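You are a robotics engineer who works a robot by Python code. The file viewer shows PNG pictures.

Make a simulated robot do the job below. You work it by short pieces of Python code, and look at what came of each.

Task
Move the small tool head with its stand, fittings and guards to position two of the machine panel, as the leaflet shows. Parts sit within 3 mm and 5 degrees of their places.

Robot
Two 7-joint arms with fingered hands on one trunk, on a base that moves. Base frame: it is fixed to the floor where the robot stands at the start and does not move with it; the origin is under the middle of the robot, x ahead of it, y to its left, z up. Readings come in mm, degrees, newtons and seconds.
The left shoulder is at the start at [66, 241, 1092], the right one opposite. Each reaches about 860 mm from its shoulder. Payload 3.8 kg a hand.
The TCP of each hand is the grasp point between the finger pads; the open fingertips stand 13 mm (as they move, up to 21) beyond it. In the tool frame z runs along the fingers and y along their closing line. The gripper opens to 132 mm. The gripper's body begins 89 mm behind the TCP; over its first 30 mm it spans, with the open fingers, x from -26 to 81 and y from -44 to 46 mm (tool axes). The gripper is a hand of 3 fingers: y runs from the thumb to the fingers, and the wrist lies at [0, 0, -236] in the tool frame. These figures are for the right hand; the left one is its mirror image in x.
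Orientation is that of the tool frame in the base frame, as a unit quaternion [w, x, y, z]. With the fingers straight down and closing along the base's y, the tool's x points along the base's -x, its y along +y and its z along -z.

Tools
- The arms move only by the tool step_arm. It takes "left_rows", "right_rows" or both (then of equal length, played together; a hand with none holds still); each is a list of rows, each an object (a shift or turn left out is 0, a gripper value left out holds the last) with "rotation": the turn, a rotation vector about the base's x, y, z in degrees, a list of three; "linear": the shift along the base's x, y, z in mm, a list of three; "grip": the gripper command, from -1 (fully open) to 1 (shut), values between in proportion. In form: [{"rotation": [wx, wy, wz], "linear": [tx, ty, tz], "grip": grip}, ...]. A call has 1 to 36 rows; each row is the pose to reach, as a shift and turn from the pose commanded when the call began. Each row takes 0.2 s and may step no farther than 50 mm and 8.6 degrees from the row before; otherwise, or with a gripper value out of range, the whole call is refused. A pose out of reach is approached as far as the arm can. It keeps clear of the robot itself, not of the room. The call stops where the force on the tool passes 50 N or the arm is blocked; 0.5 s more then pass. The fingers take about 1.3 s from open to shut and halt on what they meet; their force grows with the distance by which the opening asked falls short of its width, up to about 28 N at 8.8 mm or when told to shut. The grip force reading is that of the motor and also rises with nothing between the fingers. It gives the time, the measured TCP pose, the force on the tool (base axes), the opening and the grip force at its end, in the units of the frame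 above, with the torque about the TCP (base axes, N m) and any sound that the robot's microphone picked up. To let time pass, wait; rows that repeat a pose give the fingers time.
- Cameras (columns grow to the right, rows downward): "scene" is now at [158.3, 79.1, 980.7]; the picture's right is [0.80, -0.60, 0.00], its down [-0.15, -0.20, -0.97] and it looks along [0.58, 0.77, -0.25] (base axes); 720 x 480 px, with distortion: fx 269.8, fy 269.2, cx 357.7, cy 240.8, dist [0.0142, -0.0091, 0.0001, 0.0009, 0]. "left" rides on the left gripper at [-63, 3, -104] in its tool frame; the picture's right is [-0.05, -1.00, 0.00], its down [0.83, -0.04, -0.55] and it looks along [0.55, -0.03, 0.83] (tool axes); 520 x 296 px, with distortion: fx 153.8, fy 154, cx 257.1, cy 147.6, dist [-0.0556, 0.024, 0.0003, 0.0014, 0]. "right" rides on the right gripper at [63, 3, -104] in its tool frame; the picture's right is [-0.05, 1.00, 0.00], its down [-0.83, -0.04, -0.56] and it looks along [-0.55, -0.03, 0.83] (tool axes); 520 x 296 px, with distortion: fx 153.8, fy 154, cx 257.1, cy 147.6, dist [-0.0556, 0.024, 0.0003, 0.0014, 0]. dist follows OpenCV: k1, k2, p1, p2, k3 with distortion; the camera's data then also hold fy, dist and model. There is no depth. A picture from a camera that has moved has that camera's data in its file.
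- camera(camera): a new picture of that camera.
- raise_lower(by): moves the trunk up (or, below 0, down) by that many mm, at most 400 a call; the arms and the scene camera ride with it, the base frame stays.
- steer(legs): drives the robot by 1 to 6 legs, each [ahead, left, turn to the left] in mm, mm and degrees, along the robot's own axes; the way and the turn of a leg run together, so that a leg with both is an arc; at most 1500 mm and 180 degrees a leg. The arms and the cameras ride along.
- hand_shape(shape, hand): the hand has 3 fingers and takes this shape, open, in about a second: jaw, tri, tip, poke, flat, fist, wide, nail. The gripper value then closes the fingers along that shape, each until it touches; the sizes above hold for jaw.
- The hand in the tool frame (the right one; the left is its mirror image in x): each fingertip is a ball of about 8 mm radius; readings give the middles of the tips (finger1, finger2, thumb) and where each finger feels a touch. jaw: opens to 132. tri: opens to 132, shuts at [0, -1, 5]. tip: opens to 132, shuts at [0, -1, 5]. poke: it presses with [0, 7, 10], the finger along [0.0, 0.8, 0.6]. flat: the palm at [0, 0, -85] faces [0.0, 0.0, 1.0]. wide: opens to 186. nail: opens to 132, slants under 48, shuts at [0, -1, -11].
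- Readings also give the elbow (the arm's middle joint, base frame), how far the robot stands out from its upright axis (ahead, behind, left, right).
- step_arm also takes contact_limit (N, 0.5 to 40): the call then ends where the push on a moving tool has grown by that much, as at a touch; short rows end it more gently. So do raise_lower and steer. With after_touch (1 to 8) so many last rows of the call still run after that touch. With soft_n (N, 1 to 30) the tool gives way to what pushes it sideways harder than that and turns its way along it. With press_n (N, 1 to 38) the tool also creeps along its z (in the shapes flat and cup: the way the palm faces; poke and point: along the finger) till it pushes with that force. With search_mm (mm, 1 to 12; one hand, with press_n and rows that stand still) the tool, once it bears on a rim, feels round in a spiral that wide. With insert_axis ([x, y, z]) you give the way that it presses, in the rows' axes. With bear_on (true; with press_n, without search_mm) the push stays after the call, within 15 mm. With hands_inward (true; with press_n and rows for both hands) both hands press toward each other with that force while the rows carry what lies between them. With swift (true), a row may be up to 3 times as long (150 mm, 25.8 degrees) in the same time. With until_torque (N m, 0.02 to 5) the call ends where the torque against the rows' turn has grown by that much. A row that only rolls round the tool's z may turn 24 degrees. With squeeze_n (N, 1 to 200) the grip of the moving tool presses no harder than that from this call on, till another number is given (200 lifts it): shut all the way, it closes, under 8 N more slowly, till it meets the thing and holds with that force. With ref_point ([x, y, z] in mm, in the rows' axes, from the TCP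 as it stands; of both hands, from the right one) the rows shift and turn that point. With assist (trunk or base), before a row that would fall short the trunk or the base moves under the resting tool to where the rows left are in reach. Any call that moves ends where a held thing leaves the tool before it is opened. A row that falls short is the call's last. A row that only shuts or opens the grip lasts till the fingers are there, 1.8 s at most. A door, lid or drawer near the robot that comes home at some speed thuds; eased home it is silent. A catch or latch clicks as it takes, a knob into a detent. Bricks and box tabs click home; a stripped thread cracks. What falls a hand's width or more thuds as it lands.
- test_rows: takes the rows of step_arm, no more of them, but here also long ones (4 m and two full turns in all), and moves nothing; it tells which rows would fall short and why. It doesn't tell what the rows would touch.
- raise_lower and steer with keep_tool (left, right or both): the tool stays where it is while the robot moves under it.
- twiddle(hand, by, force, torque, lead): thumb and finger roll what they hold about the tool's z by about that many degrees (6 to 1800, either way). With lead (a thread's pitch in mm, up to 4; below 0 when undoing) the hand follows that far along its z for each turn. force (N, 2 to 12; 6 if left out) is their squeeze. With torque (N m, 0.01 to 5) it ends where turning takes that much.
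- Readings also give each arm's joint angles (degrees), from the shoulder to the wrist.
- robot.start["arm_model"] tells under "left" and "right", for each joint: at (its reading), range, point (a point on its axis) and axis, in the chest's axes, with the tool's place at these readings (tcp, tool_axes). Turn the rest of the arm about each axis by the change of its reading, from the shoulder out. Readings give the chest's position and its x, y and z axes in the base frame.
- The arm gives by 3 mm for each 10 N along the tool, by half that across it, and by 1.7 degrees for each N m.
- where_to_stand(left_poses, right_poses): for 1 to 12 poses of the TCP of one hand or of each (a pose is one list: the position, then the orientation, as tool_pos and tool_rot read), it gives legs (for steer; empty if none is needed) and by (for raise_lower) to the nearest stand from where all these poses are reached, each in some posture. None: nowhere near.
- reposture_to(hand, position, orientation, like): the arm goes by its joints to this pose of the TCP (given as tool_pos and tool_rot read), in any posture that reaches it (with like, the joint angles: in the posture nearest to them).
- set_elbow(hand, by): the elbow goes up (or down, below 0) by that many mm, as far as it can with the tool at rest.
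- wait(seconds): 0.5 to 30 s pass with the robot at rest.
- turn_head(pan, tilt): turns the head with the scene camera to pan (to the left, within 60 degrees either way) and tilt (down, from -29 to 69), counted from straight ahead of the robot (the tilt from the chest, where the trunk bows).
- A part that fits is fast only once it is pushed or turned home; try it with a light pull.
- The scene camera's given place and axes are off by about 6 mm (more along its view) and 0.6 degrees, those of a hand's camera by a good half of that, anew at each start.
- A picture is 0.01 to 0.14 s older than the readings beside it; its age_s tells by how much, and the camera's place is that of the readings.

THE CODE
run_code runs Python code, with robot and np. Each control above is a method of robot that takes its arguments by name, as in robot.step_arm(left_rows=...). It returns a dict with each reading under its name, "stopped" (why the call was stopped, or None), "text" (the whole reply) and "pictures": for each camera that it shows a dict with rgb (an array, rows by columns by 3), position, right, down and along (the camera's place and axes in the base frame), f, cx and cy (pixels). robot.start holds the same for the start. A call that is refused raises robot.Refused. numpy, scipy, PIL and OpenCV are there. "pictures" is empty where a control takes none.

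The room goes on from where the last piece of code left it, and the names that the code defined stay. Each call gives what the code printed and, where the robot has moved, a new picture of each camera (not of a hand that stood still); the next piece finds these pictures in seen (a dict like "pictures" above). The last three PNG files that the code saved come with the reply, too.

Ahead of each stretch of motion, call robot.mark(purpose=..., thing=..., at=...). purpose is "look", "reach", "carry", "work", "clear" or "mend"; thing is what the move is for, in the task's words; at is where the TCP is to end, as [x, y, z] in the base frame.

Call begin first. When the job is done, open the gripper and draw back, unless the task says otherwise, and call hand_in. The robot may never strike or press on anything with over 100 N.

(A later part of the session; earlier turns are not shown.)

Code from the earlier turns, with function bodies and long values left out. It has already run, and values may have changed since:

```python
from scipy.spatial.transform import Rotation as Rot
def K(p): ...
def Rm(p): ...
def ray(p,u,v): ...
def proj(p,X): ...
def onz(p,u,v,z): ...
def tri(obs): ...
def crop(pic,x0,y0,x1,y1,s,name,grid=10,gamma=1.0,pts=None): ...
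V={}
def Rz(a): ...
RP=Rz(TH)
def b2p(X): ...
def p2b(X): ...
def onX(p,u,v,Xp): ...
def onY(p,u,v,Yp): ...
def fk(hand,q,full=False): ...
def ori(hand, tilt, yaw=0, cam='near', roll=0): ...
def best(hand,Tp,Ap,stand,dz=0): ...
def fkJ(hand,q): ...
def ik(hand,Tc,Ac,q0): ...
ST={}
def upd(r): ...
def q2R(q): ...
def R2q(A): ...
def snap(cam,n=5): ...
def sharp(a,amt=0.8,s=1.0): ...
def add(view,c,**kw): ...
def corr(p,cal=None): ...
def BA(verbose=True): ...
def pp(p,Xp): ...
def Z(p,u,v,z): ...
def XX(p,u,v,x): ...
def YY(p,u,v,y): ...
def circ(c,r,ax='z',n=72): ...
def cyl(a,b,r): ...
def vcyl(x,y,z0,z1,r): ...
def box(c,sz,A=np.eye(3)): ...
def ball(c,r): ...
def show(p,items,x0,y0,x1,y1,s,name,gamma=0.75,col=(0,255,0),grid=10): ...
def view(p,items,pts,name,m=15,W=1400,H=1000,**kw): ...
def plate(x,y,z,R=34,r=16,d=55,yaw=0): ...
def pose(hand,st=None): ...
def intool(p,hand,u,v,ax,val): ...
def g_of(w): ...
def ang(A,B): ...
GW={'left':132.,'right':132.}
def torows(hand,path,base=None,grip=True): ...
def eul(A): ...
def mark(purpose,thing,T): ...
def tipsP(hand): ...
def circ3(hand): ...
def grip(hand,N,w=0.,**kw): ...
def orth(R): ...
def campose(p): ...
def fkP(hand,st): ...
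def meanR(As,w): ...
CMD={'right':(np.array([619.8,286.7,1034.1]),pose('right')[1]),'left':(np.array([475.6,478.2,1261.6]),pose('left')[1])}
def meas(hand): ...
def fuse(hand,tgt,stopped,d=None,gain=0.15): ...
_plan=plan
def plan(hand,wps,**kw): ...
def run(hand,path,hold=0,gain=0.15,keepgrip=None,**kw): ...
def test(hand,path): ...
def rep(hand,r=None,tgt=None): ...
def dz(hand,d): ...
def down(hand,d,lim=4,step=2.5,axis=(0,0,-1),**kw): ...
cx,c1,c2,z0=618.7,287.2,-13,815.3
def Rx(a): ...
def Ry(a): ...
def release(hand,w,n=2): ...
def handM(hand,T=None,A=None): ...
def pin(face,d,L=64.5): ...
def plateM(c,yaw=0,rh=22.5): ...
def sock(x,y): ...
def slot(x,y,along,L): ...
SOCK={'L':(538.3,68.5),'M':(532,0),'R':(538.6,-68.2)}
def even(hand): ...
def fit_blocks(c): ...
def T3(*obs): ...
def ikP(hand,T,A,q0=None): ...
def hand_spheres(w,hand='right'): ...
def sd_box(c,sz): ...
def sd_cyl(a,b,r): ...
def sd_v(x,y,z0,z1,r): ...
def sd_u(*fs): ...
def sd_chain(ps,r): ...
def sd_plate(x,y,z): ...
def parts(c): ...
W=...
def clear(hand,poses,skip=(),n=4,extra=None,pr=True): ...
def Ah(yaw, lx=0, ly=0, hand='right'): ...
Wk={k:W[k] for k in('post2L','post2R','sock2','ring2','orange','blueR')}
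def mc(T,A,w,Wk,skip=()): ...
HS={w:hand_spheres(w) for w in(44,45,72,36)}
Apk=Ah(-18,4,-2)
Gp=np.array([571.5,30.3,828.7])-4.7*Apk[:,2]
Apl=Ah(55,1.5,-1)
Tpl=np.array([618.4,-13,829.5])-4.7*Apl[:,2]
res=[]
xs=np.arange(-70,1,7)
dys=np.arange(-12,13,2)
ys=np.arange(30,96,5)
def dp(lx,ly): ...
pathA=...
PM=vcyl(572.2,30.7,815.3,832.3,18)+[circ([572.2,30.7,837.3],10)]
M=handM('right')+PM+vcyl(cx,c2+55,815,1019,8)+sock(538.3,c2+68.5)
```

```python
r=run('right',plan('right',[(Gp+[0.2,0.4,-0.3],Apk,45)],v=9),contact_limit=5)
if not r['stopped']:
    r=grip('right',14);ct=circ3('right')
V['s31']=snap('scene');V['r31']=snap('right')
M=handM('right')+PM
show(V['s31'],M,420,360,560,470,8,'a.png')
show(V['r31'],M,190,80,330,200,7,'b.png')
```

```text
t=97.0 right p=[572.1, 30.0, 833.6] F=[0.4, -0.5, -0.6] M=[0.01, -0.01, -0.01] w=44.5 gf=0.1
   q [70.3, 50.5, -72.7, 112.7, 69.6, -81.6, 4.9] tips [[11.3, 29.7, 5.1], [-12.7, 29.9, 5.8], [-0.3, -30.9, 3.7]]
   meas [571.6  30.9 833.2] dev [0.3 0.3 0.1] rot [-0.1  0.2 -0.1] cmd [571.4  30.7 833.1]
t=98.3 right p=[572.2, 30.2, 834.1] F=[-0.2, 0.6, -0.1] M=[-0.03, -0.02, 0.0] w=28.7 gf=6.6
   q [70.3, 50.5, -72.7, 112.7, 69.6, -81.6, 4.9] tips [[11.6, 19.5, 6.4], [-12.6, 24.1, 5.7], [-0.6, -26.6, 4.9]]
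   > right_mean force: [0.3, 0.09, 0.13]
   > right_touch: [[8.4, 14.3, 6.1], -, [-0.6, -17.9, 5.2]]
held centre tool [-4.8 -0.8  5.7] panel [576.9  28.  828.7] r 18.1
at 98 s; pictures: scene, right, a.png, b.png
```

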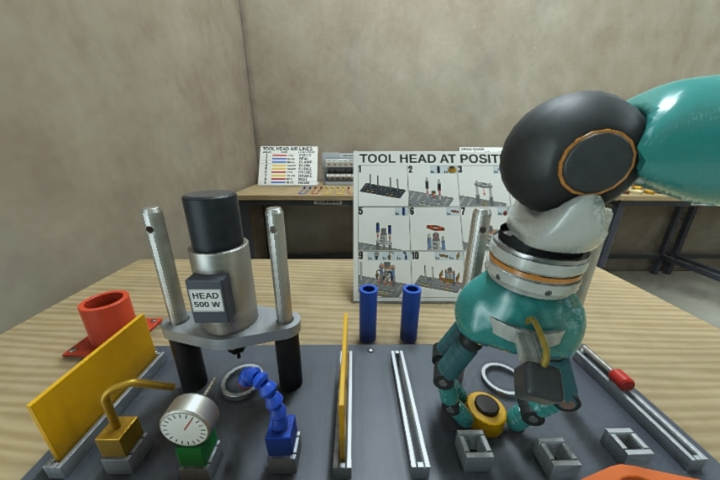

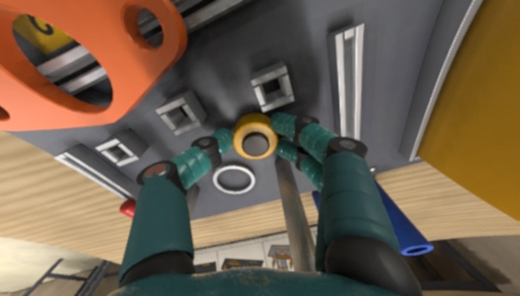

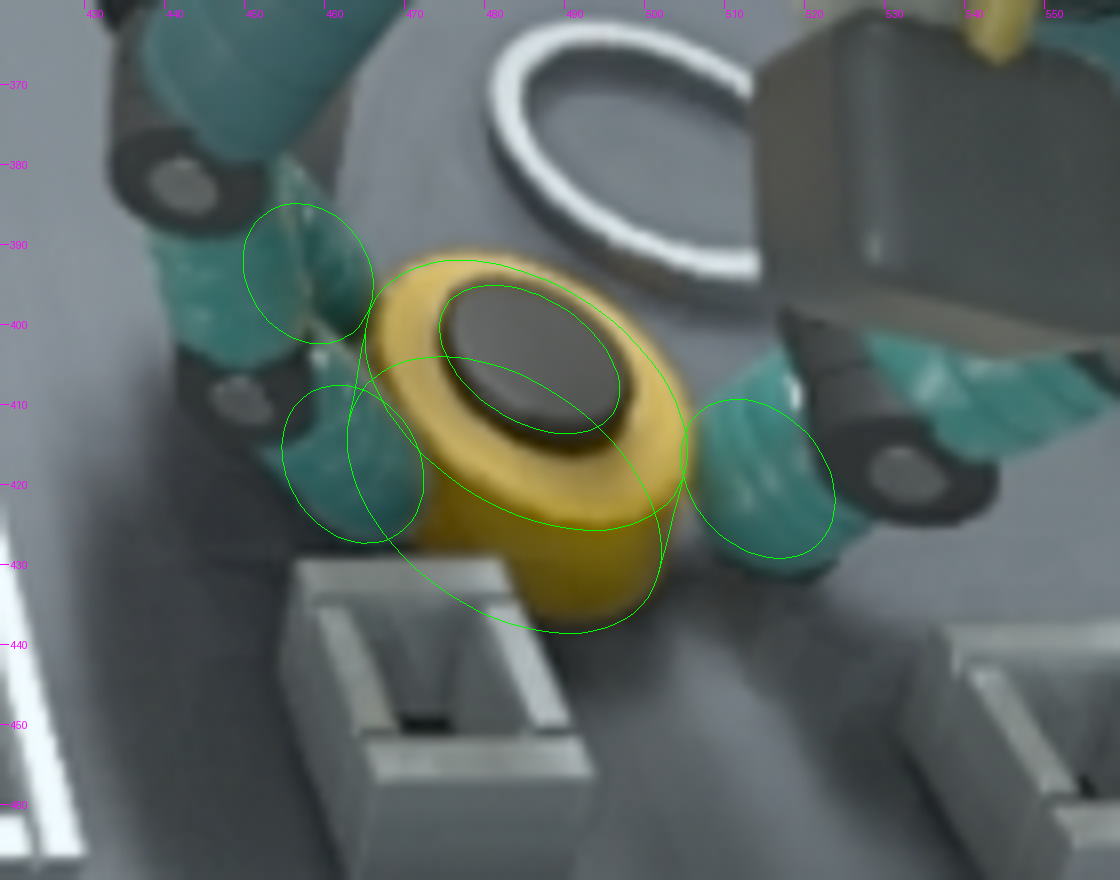

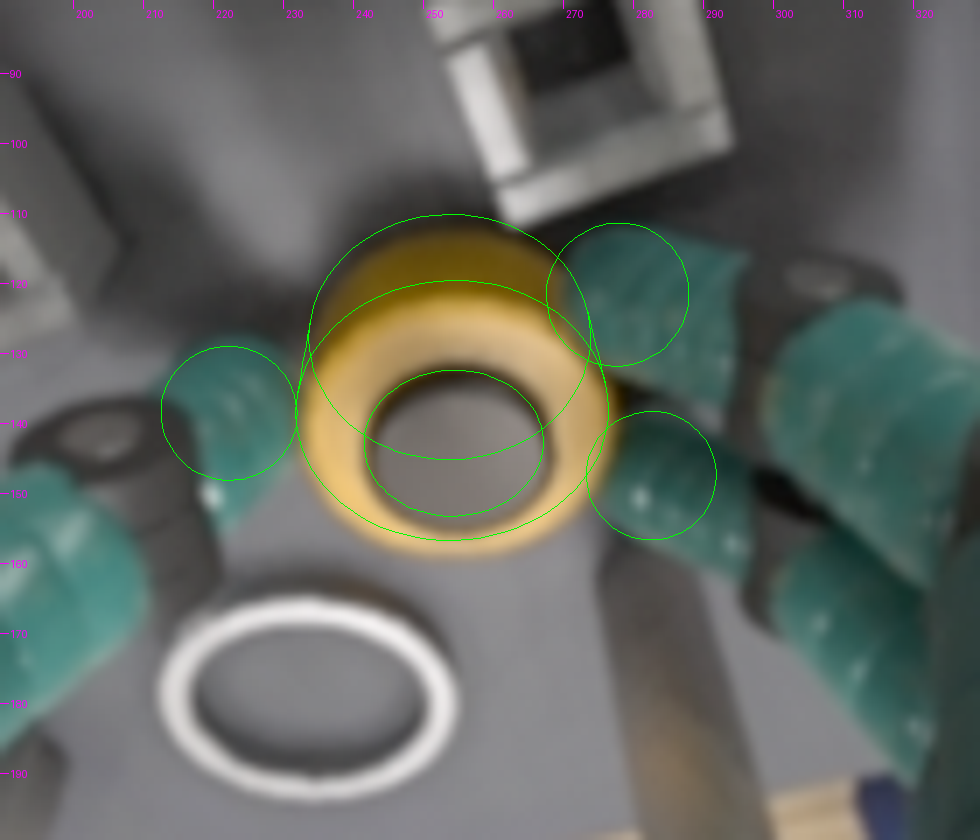

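```python
r=upd(robot.step_arm(right_rows=[{'grip':1.0}]*2,squeeze_n=14));rep('right',r);ct=circ3('right')
V['r31']=snap('right');show(V['r31'],handM('right')+PM,190,80,330,200,7,'b.png')
```

```text
t=98.9 right p=[572.1, 30.1, 833.8] F=[0.4, 1.0, 0.2] M=[0.03, -0.0, 0.02] w=27.7 gf=9.6
   q [70.3, 50.5, -72.7, 112.7, 69.6, -81.6, 4.9] tips [[11.5, 19.7, 4.7], [-12.1, 21.7, 5.0], [-0.7, -24.5, 4.5]]
   > right_mean force: [-0.31, 0.02, -0.21]
   > right_touch: [[8.5, 13.4, 4.8], [-9.7, 17.8, 4.7], [-1.3, -18.0, 3.7]]
held centre tool [-2.1 -0.3  4.7] panel [574.3  29.2 829.2] r 16.2
at 99 s; pictures: scene, b.png
```

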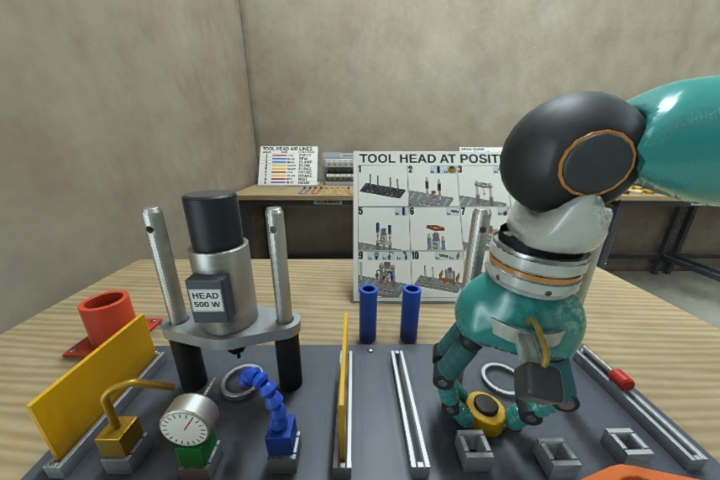

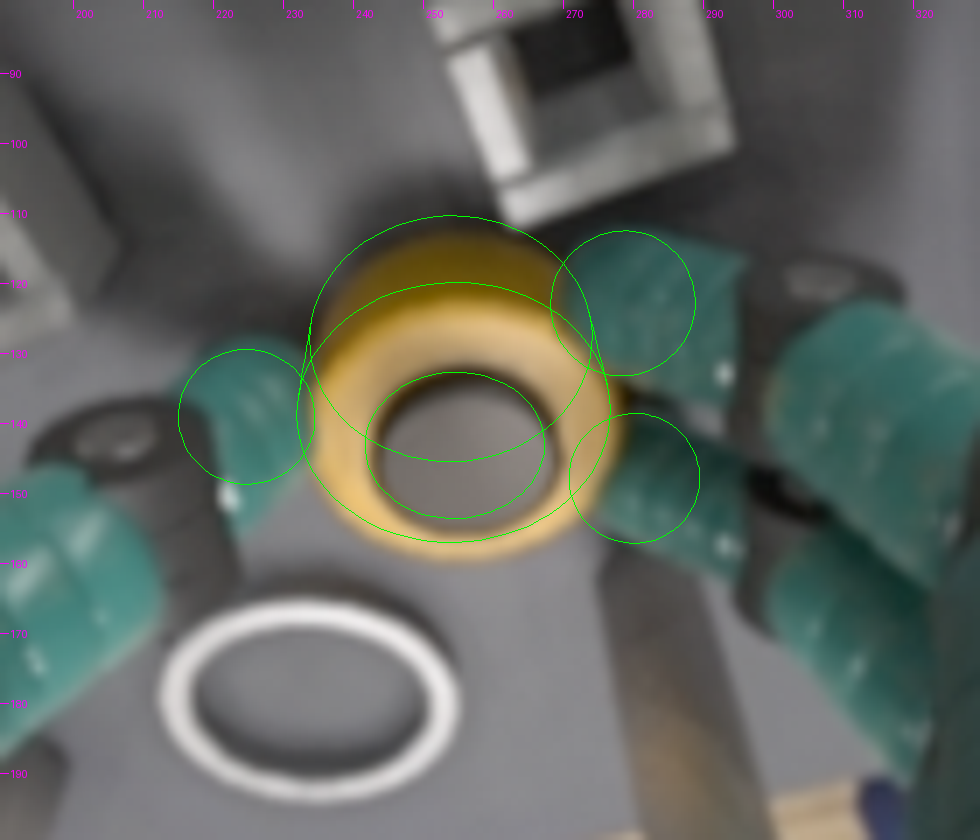

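```python
T,A=CMD['right'];PH=A.T@(np.array([573.7,30.8,815.3])-T);print('puck base in hand',PH)
Apl=Ah(57,1.2,-0.7);Tpl=np.array([618.5,-13,815.5])-Apl@PH;print(Tpl)
path=plan('right',[(T+[-3,0,30],Apk,None,15),([562,5,925],Ah(40,2,-1),None,30),([590,-13,972],Ah(68,1.2,-.7),None,15),([Tpl[0],Tpl[1],975],Ah(62,1.2,-.7),None,12),([Tpl[0],Tpl[1],935],Apl,None,10),(Tpl+[0,0,15],Apl)],v=32)
pc=[(T,A,30) for T,A,w in _plan('right',[(T+[-3,0,30],Apk,None,15),([562,5,925],Ah(40,2,-1),None,30),([590,-13,972],Ah(68,1.2,-.7),None,15),([Tpl[0],Tpl[1],975],Ah(62,1.2,-.7),None,12),([Tpl[0],Tpl[1],935],Apl,None,10),(Tpl,Apl)],start=CMD['right'],v=8,w=2)]
o=clear('right',pc,skip=('puck','panel','ring2'));test('right',path)
if o[0][1][0]>3:
    mark('carry','yellow puck',Tpl)
    r=run('right',path,gain=.3)
    V['s32']=snap('scene');V['r32']=snap('right');T,A=CMD['right'];b=T+A@PH;print(b)
    RING=[circ([618.4,-13,821.3],22.5),circ([618.4,-13,821.3],18.8)]
    M=vcyl(b[0],b[1],b[2],b[2]+17,18)+[circ(b+[0,0,22],10)]+RING
    show(V['s32'],M,440,310,580,420,8,'a.png')
    show(V['r32'],M,190,80,330,200,7,'b.png')
```

```text
puck base in hand [-0.9  0.2 17.9]
[618.1 -14.3 833.4]
  clear: post2R 3.9 (body), post2L 7.0 (box), sock2 10.0 (finger0), table 18.5 (nail)
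22 rows: every row is in reach
t=103.8 right p=[618.2, -14.7, 848.4] F=[1.1, -0.4, -0.2] M=[0.03, 0.02, -0.03] w=27.9 gf=13.7
   q [73.7, 54.7, -73.1, 101.2, 80.5, -79.0, -85.6] tips [[12.4, 17.8, 4.8], [-12.1, 21.7, 5.0], [-0.7, -24.5, 4.5]]
   > right_touch: [[8.6, 14.4, 4.7], [-9.4, 16.0, 4.8], [-2.2, -18.2, 4.0]]
   meas [617.6 -14.4 847.3] dev [-0.5 -0.1 -1.1] rot [ 0.  -0.2  0.3] cmd [618.  -14.3 848.1]
[618.4 -13.  830.2]
at 104 s; pictures: scene, right, a.png, b.png
```

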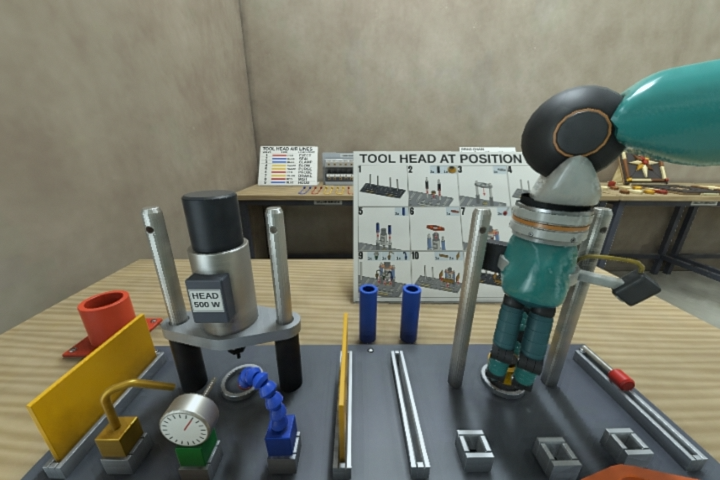

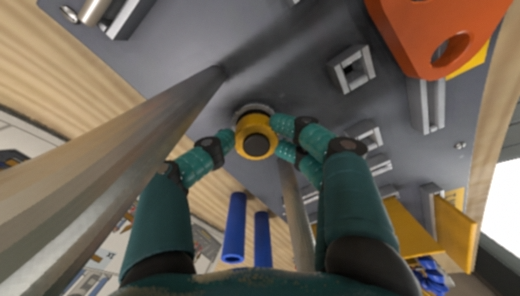

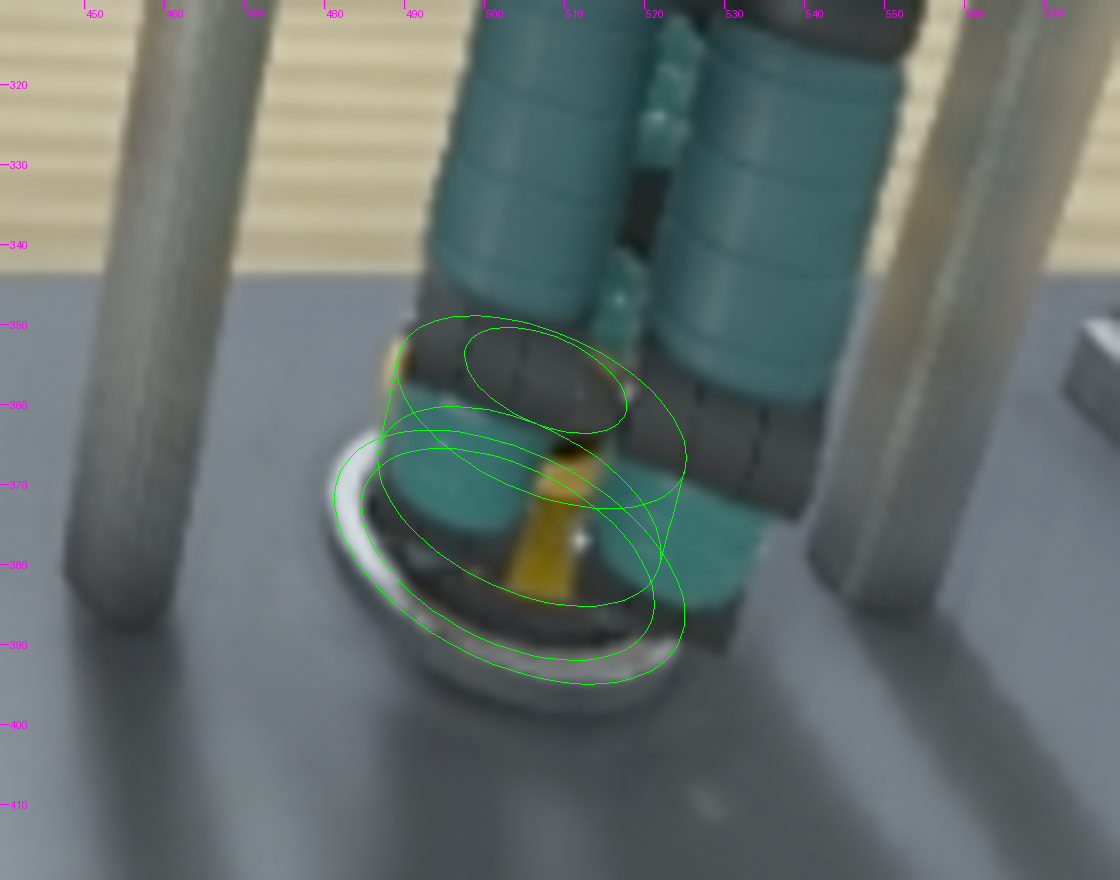

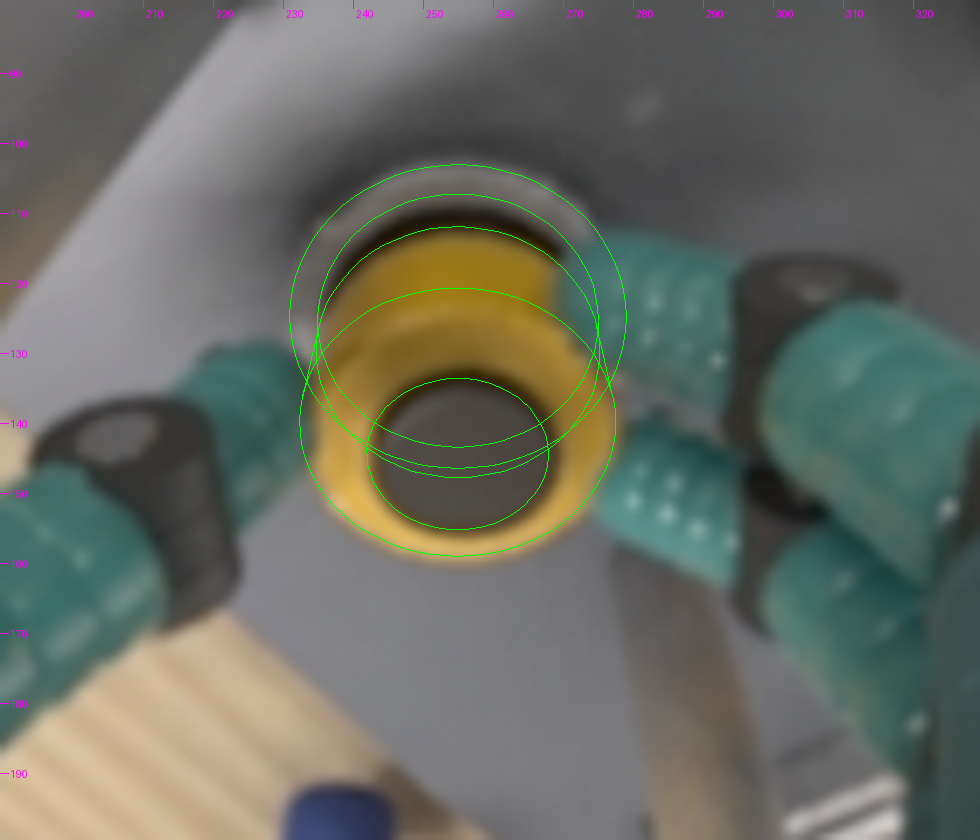

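```python
T,A=CMD['right']
r=run('right',[(T+[-0.1*min(1,(i+1)/2),-1.2*min(1,(i+1)/2),-2.4*(i+1)],A,0) for i in range(8)],contact_limit=3)
V['s33']=snap('scene');V['r33']=snap('right');T,A=CMD['right'];b=T+A@PH;print(b)
M=vcyl(618.4,-13,815.3,832.3,18)+[circ([618.4,-13,837.3],10)]+RING
show(V['s33'],M,440,310,580,420,8,'a.png')
show(V['r33'],M,190,80,330,200,7,'b.png')
```

```text
t=105.6 right p=[619.1, -16.3, 836.1] F=[0.7, -0.8, -0.6] M=[-0.01, 0.03, 0.03] w=28.5 gf=13.6
   q [72.7, 54.1, -73.5, 100.4, 79.5, -78.1, -86.0] tips [[12.4, 17.8, 4.8], [-12.1, 21.7, 5.0], [-0.7, -24.5, 4.5]]
   STOPPED: stopped in row 7 (right hand): the force on the tool changed by as much as was asked; the commanded pose now lies on the row's line, as far along as the tool got
   > right_touch: [[9.1, 13.3, 6.2], [-9.1, 16.3, 5.1], [-1.8, -18.3, 4.5]]
   > stopped in row 7 (right hand): the force on the tool changed by as much as was asked; the commanded pose now lies on the row's line, as far along as the tool got
   meas [617.8 -16.  836.3] dev [-0.1 -0.5  7.5] rot [ 0.  -0.   0.3] cmd [617.9 -15.5 836.3]
[618.2 -14.1 818.4]
at 106 s; pictures: scene, right, a.png, b.png
```

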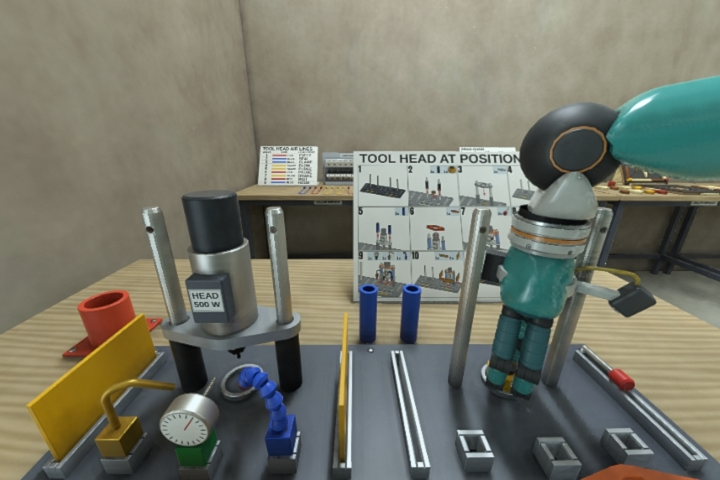

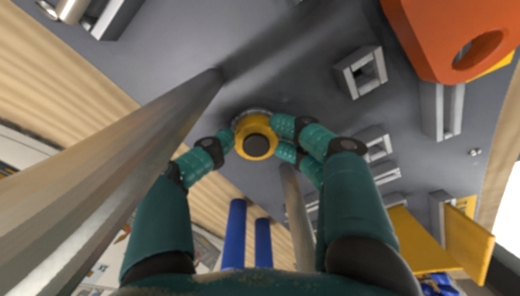

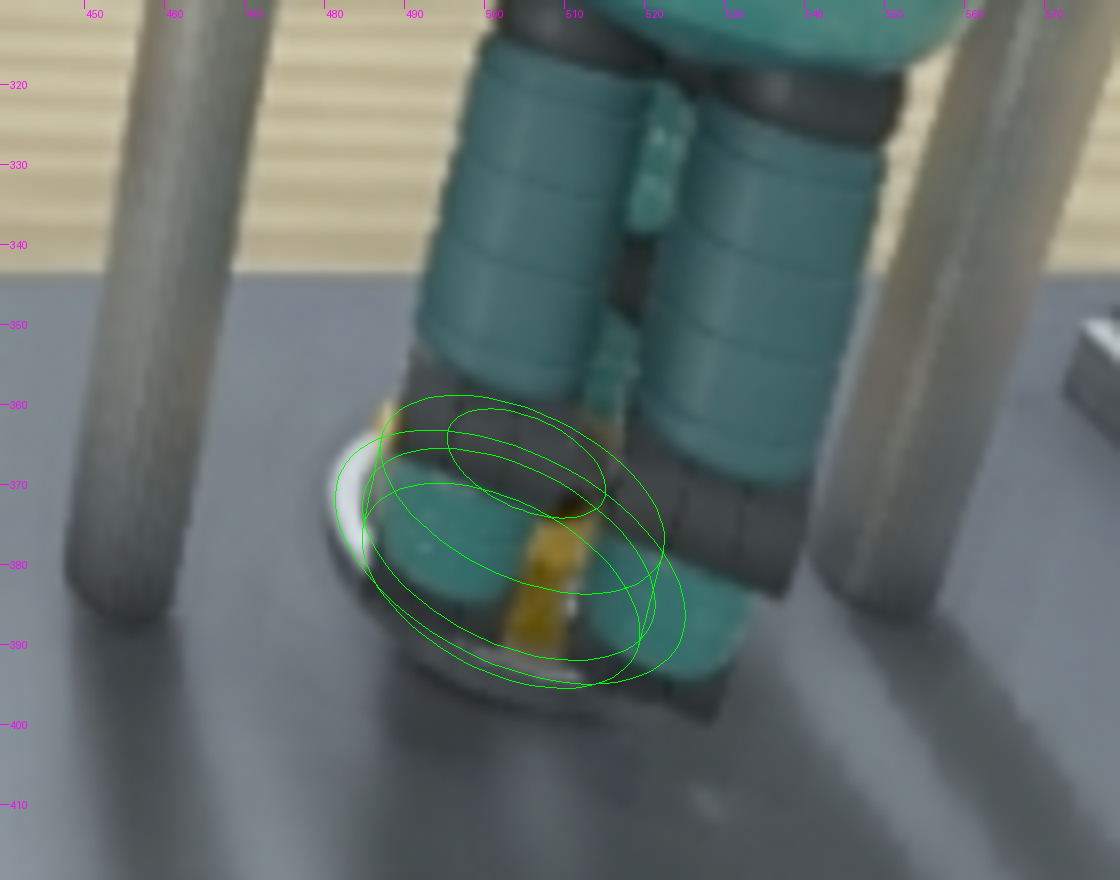

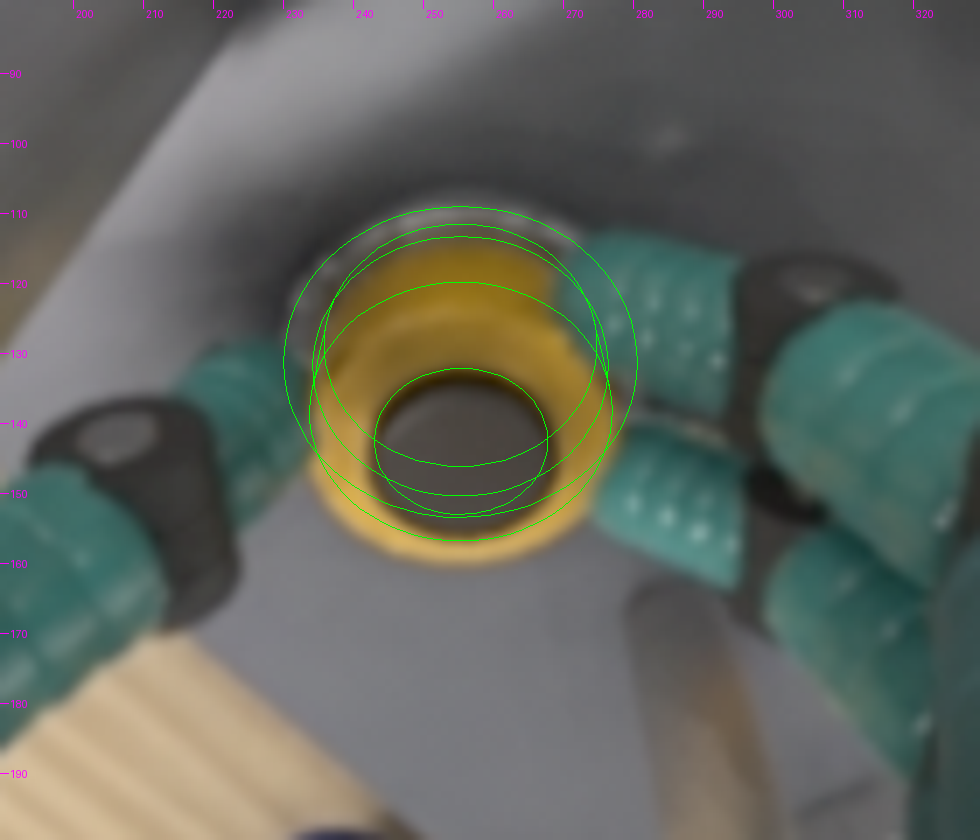

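```python
mark('clear','yellow puck',dz('right',130))
r=upd(robot.step_arm(right_rows=[{'grip':g_of(w)} for w in(26,32,38,43)]));GW['right']=43;rep('right',r)
V['s34']=snap('scene');V['r34']=snap('right')
show(V['s34'],M,440,310,580,420,8,'a.png')
show(V['r34'],M,190,80,330,200,7,'b.png')
```

```text
t=107.2 right p=[619.3, -16.4, 836.1] F=[-0.3, 0.0, -0.2] M=[0.0, 0.01, 0.01] w=42.3 gf=0.0
   q [72.7, 54.1, -73.5, 100.4, 79.4, -78.0, -86.0] tips [[11.4, 28.9, 5.3], [-12.4, 29.2, 4.1], [0.3, -30.2, 4.3]]
   > right_mean force: [0.02, 0.0, 0.11]
at 107 s; pictures: scene, right, a.png, b.png
```

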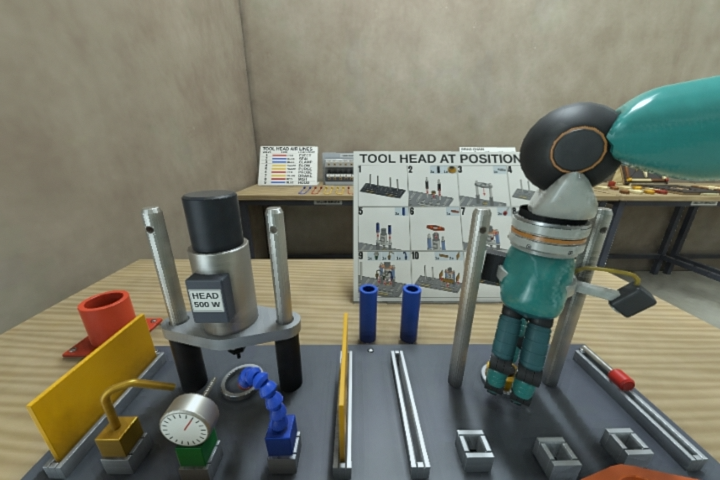

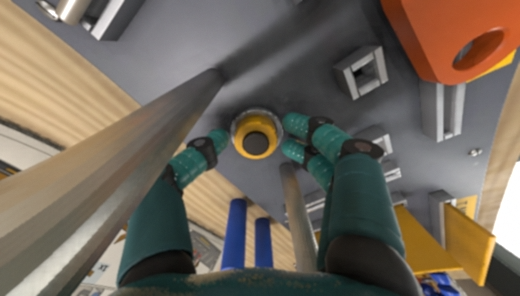

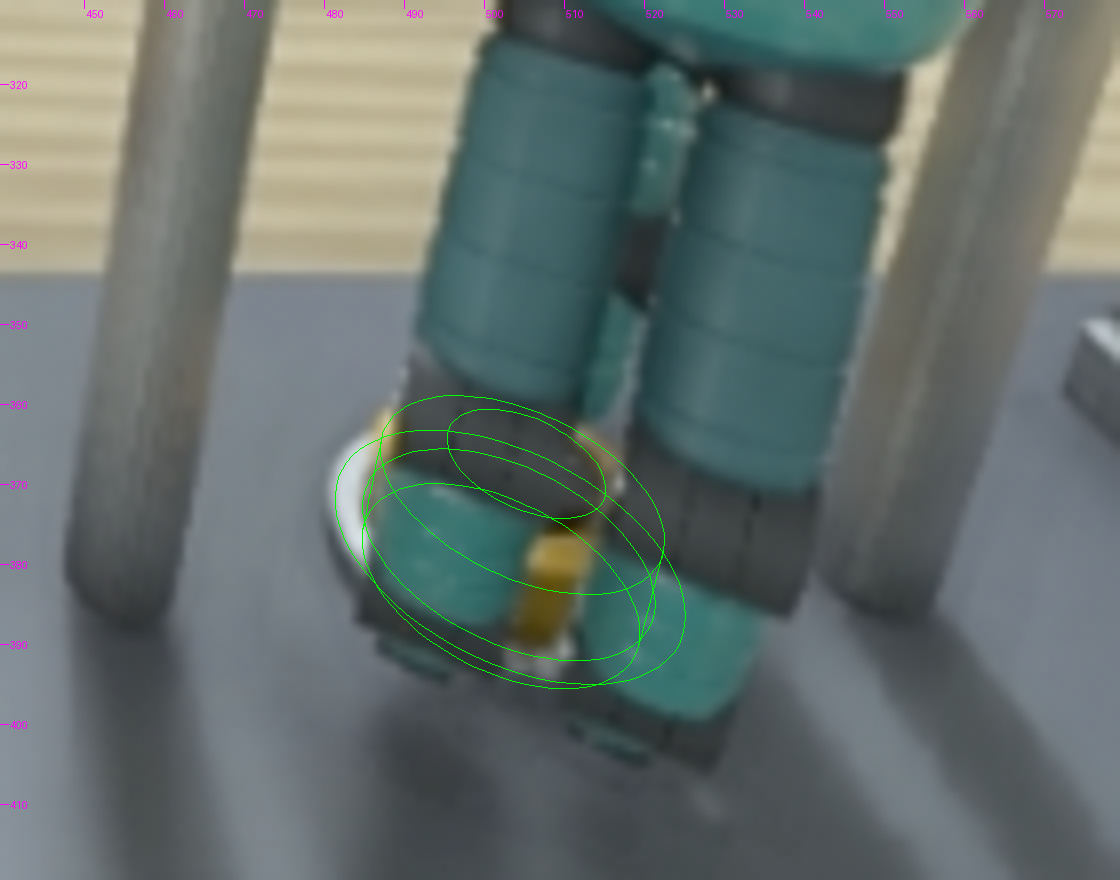

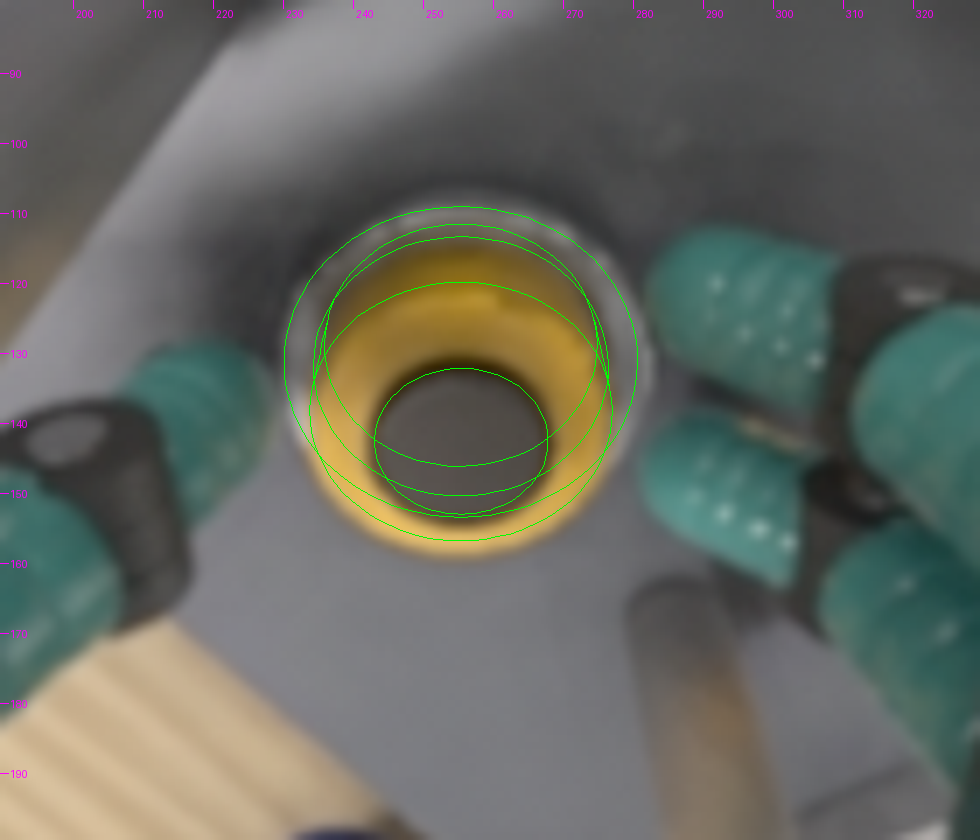

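```python
T,A=CMD['right']
wps=[([T[0],T[1]+1.2,865],A,43,10),([T[0],-14.3,935],A,40,10),([T[0],-14,978],Ah(64,1.2,-.7),36,12),([585,-13,985],Ah(70,1.2,-.7),36,15),([535,20,990],Ah(62),50,30),([535,90,990],Ah(57),74)]
clear('right',_plan('right',wps,start=CMD['right'],v=8,w=2),skip=('puck','panel','ring2'))
r=run('right',plan('right',wps,v=38),gain=.2)
W['puck']=sd_v(618.4,-13,815,837,18)
V['s35']=snap('scene');show(V['s35'],M,470,345,540,405,14,'a.png')
# model check of the left arm's way by its joints
ALh=ori('left',0,-90);Tl=np.array([600,330,1125.])
ql,e,mg,ps=ikP('left',Tl,ALh,[117,57.5,-93,99,-65,82,62]);print(ql,e,mg)
C=RP.T@orth(np.array(ST['chest axes']).T);c=b2p(ST['chest position']);q0=np.array(ST['left_joint angles'])
for t in np.linspace(0,1,9):
    Tt,At,ps=fk('left',q0+(ql-q0)*t,True);print(round(t,2),c+C@Tt,(C@At)[:,2],'elbow',c+C@ps[3])
```

```text
clear: post2R 3.0 (body), post2L 9.4 (box), sock2 27.3 (finger0), table 28.1 (nail)
t=110.2 right p=[535.6, 89.1, 990.6] F=[0.0, -0.2, 0.0] M=[-0.02, 0.02, -0.04] w=73.1 gf=0.1
   q [90.2, 47.5, -66.9, 116.1, 93.7, -93.3, -59.6] tips [[11.8, 45.0, 5.8], [-12.2, 43.9, 4.2], [0.1, -46.4, 4.0]]
   meas [535.6  89.3 989.2] dev [ 0.6 -0.7 -0.8] rot [-0.1  0.  -0.2] cmd [535.1  89.9 989.8]
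[ 130.8   65.  -105.1  102.2  -56.7   81.4   55. ] 8.745136688336198e-14 33.5756459823742
0.0 [ 476.4  477.5 1262.7] [ 0.  0. -1.] elbow [ 215.2  605.9 1430.1]
0.12 [ 481.5  525.2 1255.2] [ 0.1 -0.1 -1. ] elbow [ 191.   648.8 1391.6]
0.25 [ 496.3  546.5 1229.4] [ 0.1 -0.3 -0.9] elbow [ 193.1  682.1 1346.1]
0.38 [ 521.6  536.6 1196.9] [ 0.1 -0.4 -0.9] elbow [ 220.3  701.4 1305.5]
0.5 [ 550.2  498.6 1167.8] [ 0.1 -0.5 -0.9] elbow [ 266.   703.7 1280. ]
0.62 [ 573.2  443.5 1146.5] [-0.  -0.5 -0.9] elbow [ 319.3  688.3 1276.4]
0.75 [ 586.   387.2 1132.1] [-0.1 -0.4 -0.9] elbow [ 368.   656.5 1296.4]
0.88 [ 592.2  345.7 1123.5] [-0.1 -0.2 -1. ] elbow [ 400.8  611.8 1336.6]
1.0 [ 600.  330. 1125.] [-0. -0. -1.] elbow [ 409.4  558.7 1389.7]
at 110 s; pictures: scene, right, a.png
```

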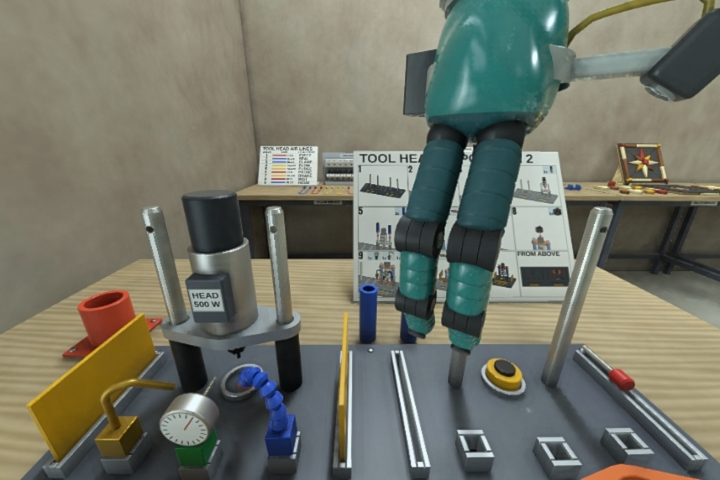

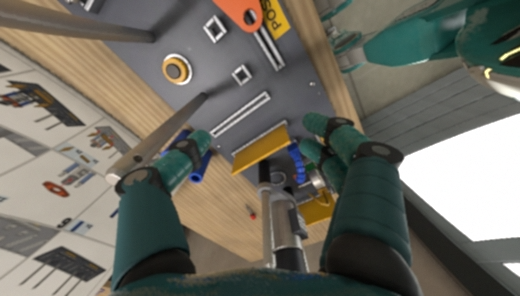

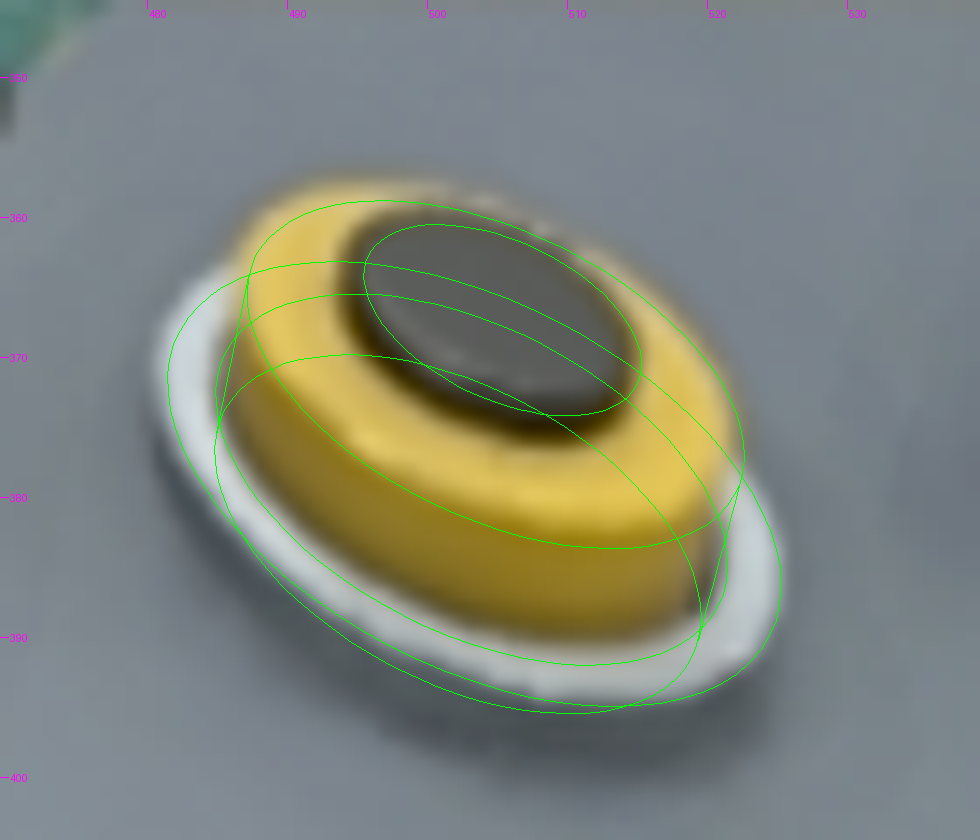

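```python
Tl=np.array([612,305,1120.])
ql,e,mg,ps=ikP('left',Tl,ALh,[112,57.5,-88,99,-68,85,62]);print(ql)
mark('reach','tool head',[619.5,287.2,1012])
r=upd(robot.reposture_to(hand='left',position=[float(x) for x in p2b(Tl)],orientation=R2q(RP@ALh),like=[112,60,-88,100,-68,86,62]))
rep('left',r);CMD['left']=(Tl,ALh);fuse('left',CMD['left'],False,gain=.3)
V['l36']=snap('left');V['s36']=snap('scene')
HM=lambda c,dz=0,x=cx:vcyl(x,c,902+dz,987+dz,25)+vcyl(x,c,987+dz,1034.5+dz,21)+box([x-29,c,951+dz],[22,33,41])
M=HM(c1)+vcyl(cx,c1+55,902,1019,8)+vcyl(cx,c1-55,902,1019,8)+slot(484.2,c1,'y',192)+slot(589.4,c2+118.2,'x',132)+RING+sum([sock(x,c2+y) for x,y in SOCK.values()],[])
show(V['l36'],M,130,0,400,230,4.3,'a.png')
```

```text
[ 128.6   60.4 -102.6   98.6  -57.2   81.5   56.5]
Traceback (most recent call last):
  File "code66", line 5, in <module>
    r=upd(robot.reposture_to(hand='left',position=[float(x) for x in p2b(Tl)],orientation=R2q(RP@ALh),like=[112,60,-88,100,-68,86,62]))
          ~~~~~~~~~~~~~~~~~~^^^^^^^^^^^^^^^^^^^^^^^^^^^^^^^^^^^^^^^^^^^^^^^^^^^^^^^^^^^^^^^^^^^^^^^^^^^^^^^^^^^^^^^^^^^^^^^^^^^^^^^^^^
Refused: it found no way there; nothing moved
at 110 s; pictures: scene
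```

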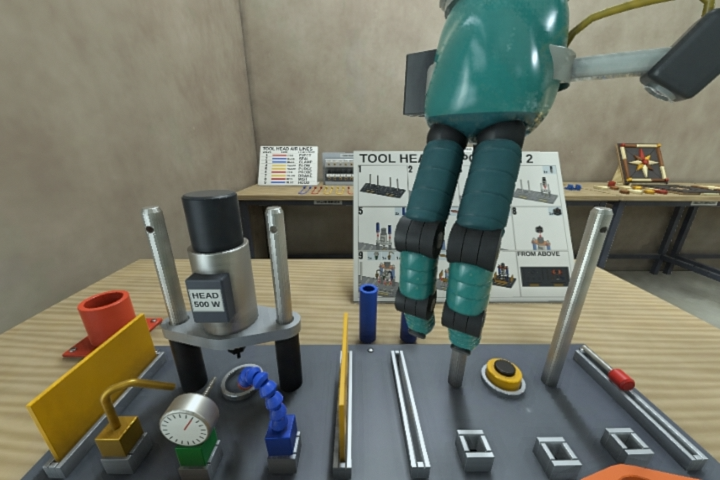

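```python
done=False
for Tl in([612,305,1120.],[590,380,1150.],[560,440,1180.]):
  Tl=np.array(Tl)
  for seed in([100,55,-70,100,-88,95,68],[90,70,-60,100,-85,100,60]):
    # plain least-change solution from the seed
    C=RP.T@orth(np.array(ST['chest axes']).T);c=b2p(ST['chest position']);q=np.array(seed,float)
    for it in range(40):
        T_,A_,J,_=fkJ('left',q);e=np.r_[C.T@(Tl-c)-T_,3*np.degrees(Rot.from_matrix(C.T@ALh@A_.T).as_rotvec())];q+=np.clip(np.linalg.pinv(J)@e,-10,10)
    try:
        r=upd(robot.reposture_to(hand='left',position=[float(x) for x in p2b(Tl)],orientation=R2q(RP@ALh),like=[round(float(x),1) for x in q]));done=True;print('went',Tl,q);break
    except robot.Refused as ex: print(Tl,q,ex)
  if done: break
if done:
    rep('left',r);CMD['left']=(Tl,ALh);fuse('left',CMD['left'],False,gain=.3)
```

```text
went [ 612.  305. 1120.] [102.   57.9 -64.1  98.4 -73.8 102.5  66. ]
t=114.9 left p=[611.4, 305.8, 1120.8] F=[0.8, 0.4, 0.3] M=[0.02, 0.02, 0.0] w=132.1 gf=0.1
   q [102.5, 58.0, -65.1, 98.2, -73.5, 102.0, 65.7] tips [[-12.2, 74.1, 5.3], [11.7, 74.4, 5.5], [0.4, -75.5, 4.3]]
   meas [ 610.6  305.4 1120.1] dev [-1.4  0.4  0.1] rot [ 0.1 -0.   0. ] cmd [ 611.6  305.1 1120. ]
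at 115 s; pictures: scene, left
```

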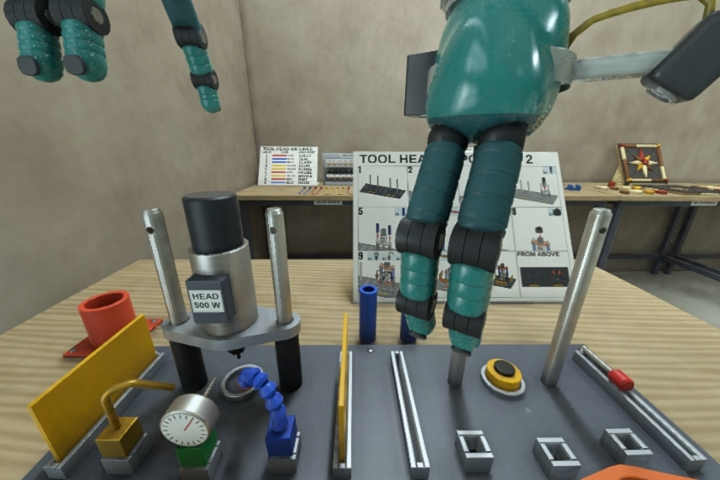

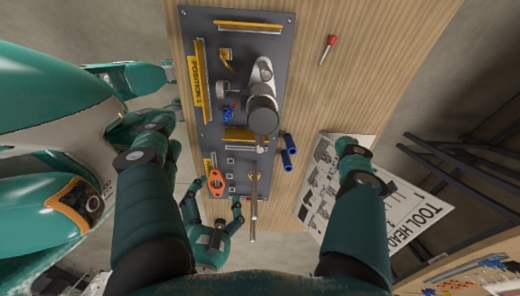

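```python
V['l36']=snap('left',8);V['s36']=snap('scene')
HM=lambda c,dz=0,x=cx:vcyl(x,c,902+dz,987+dz,25)+vcyl(x,c,987+dz,1034.5+dz,21)+box([x-29,c,951+dz],[22,33,41])
M=vcyl(cx,c1,987,1034.5,21)+[circ([cx,c+55*s,1022.3],6) for s in(-1,1) for c in(c1,c2)]+slot(484.2,c1,'y',192)+slot(589.4,c2+118.2,'x',132)+slot(589.4,c1+118.2,'x',132)+RING+sum([sock(x,c2+y) for x,y in SOCK.values()],[])+[circ([714.8,77.5,885],12.5),circ([714.7,138.5,885],12.5)]
show(V['l36'],M,170,0,350,130,8,'a.png')
show(V['l36'],M,170,110,350,250,7.5,'b.png')
crop(V['l36'],170,0,350,130,8,'c.png',10,.8)
```

```text
at 115 s; pictures: a.png, b.png, c.png
```

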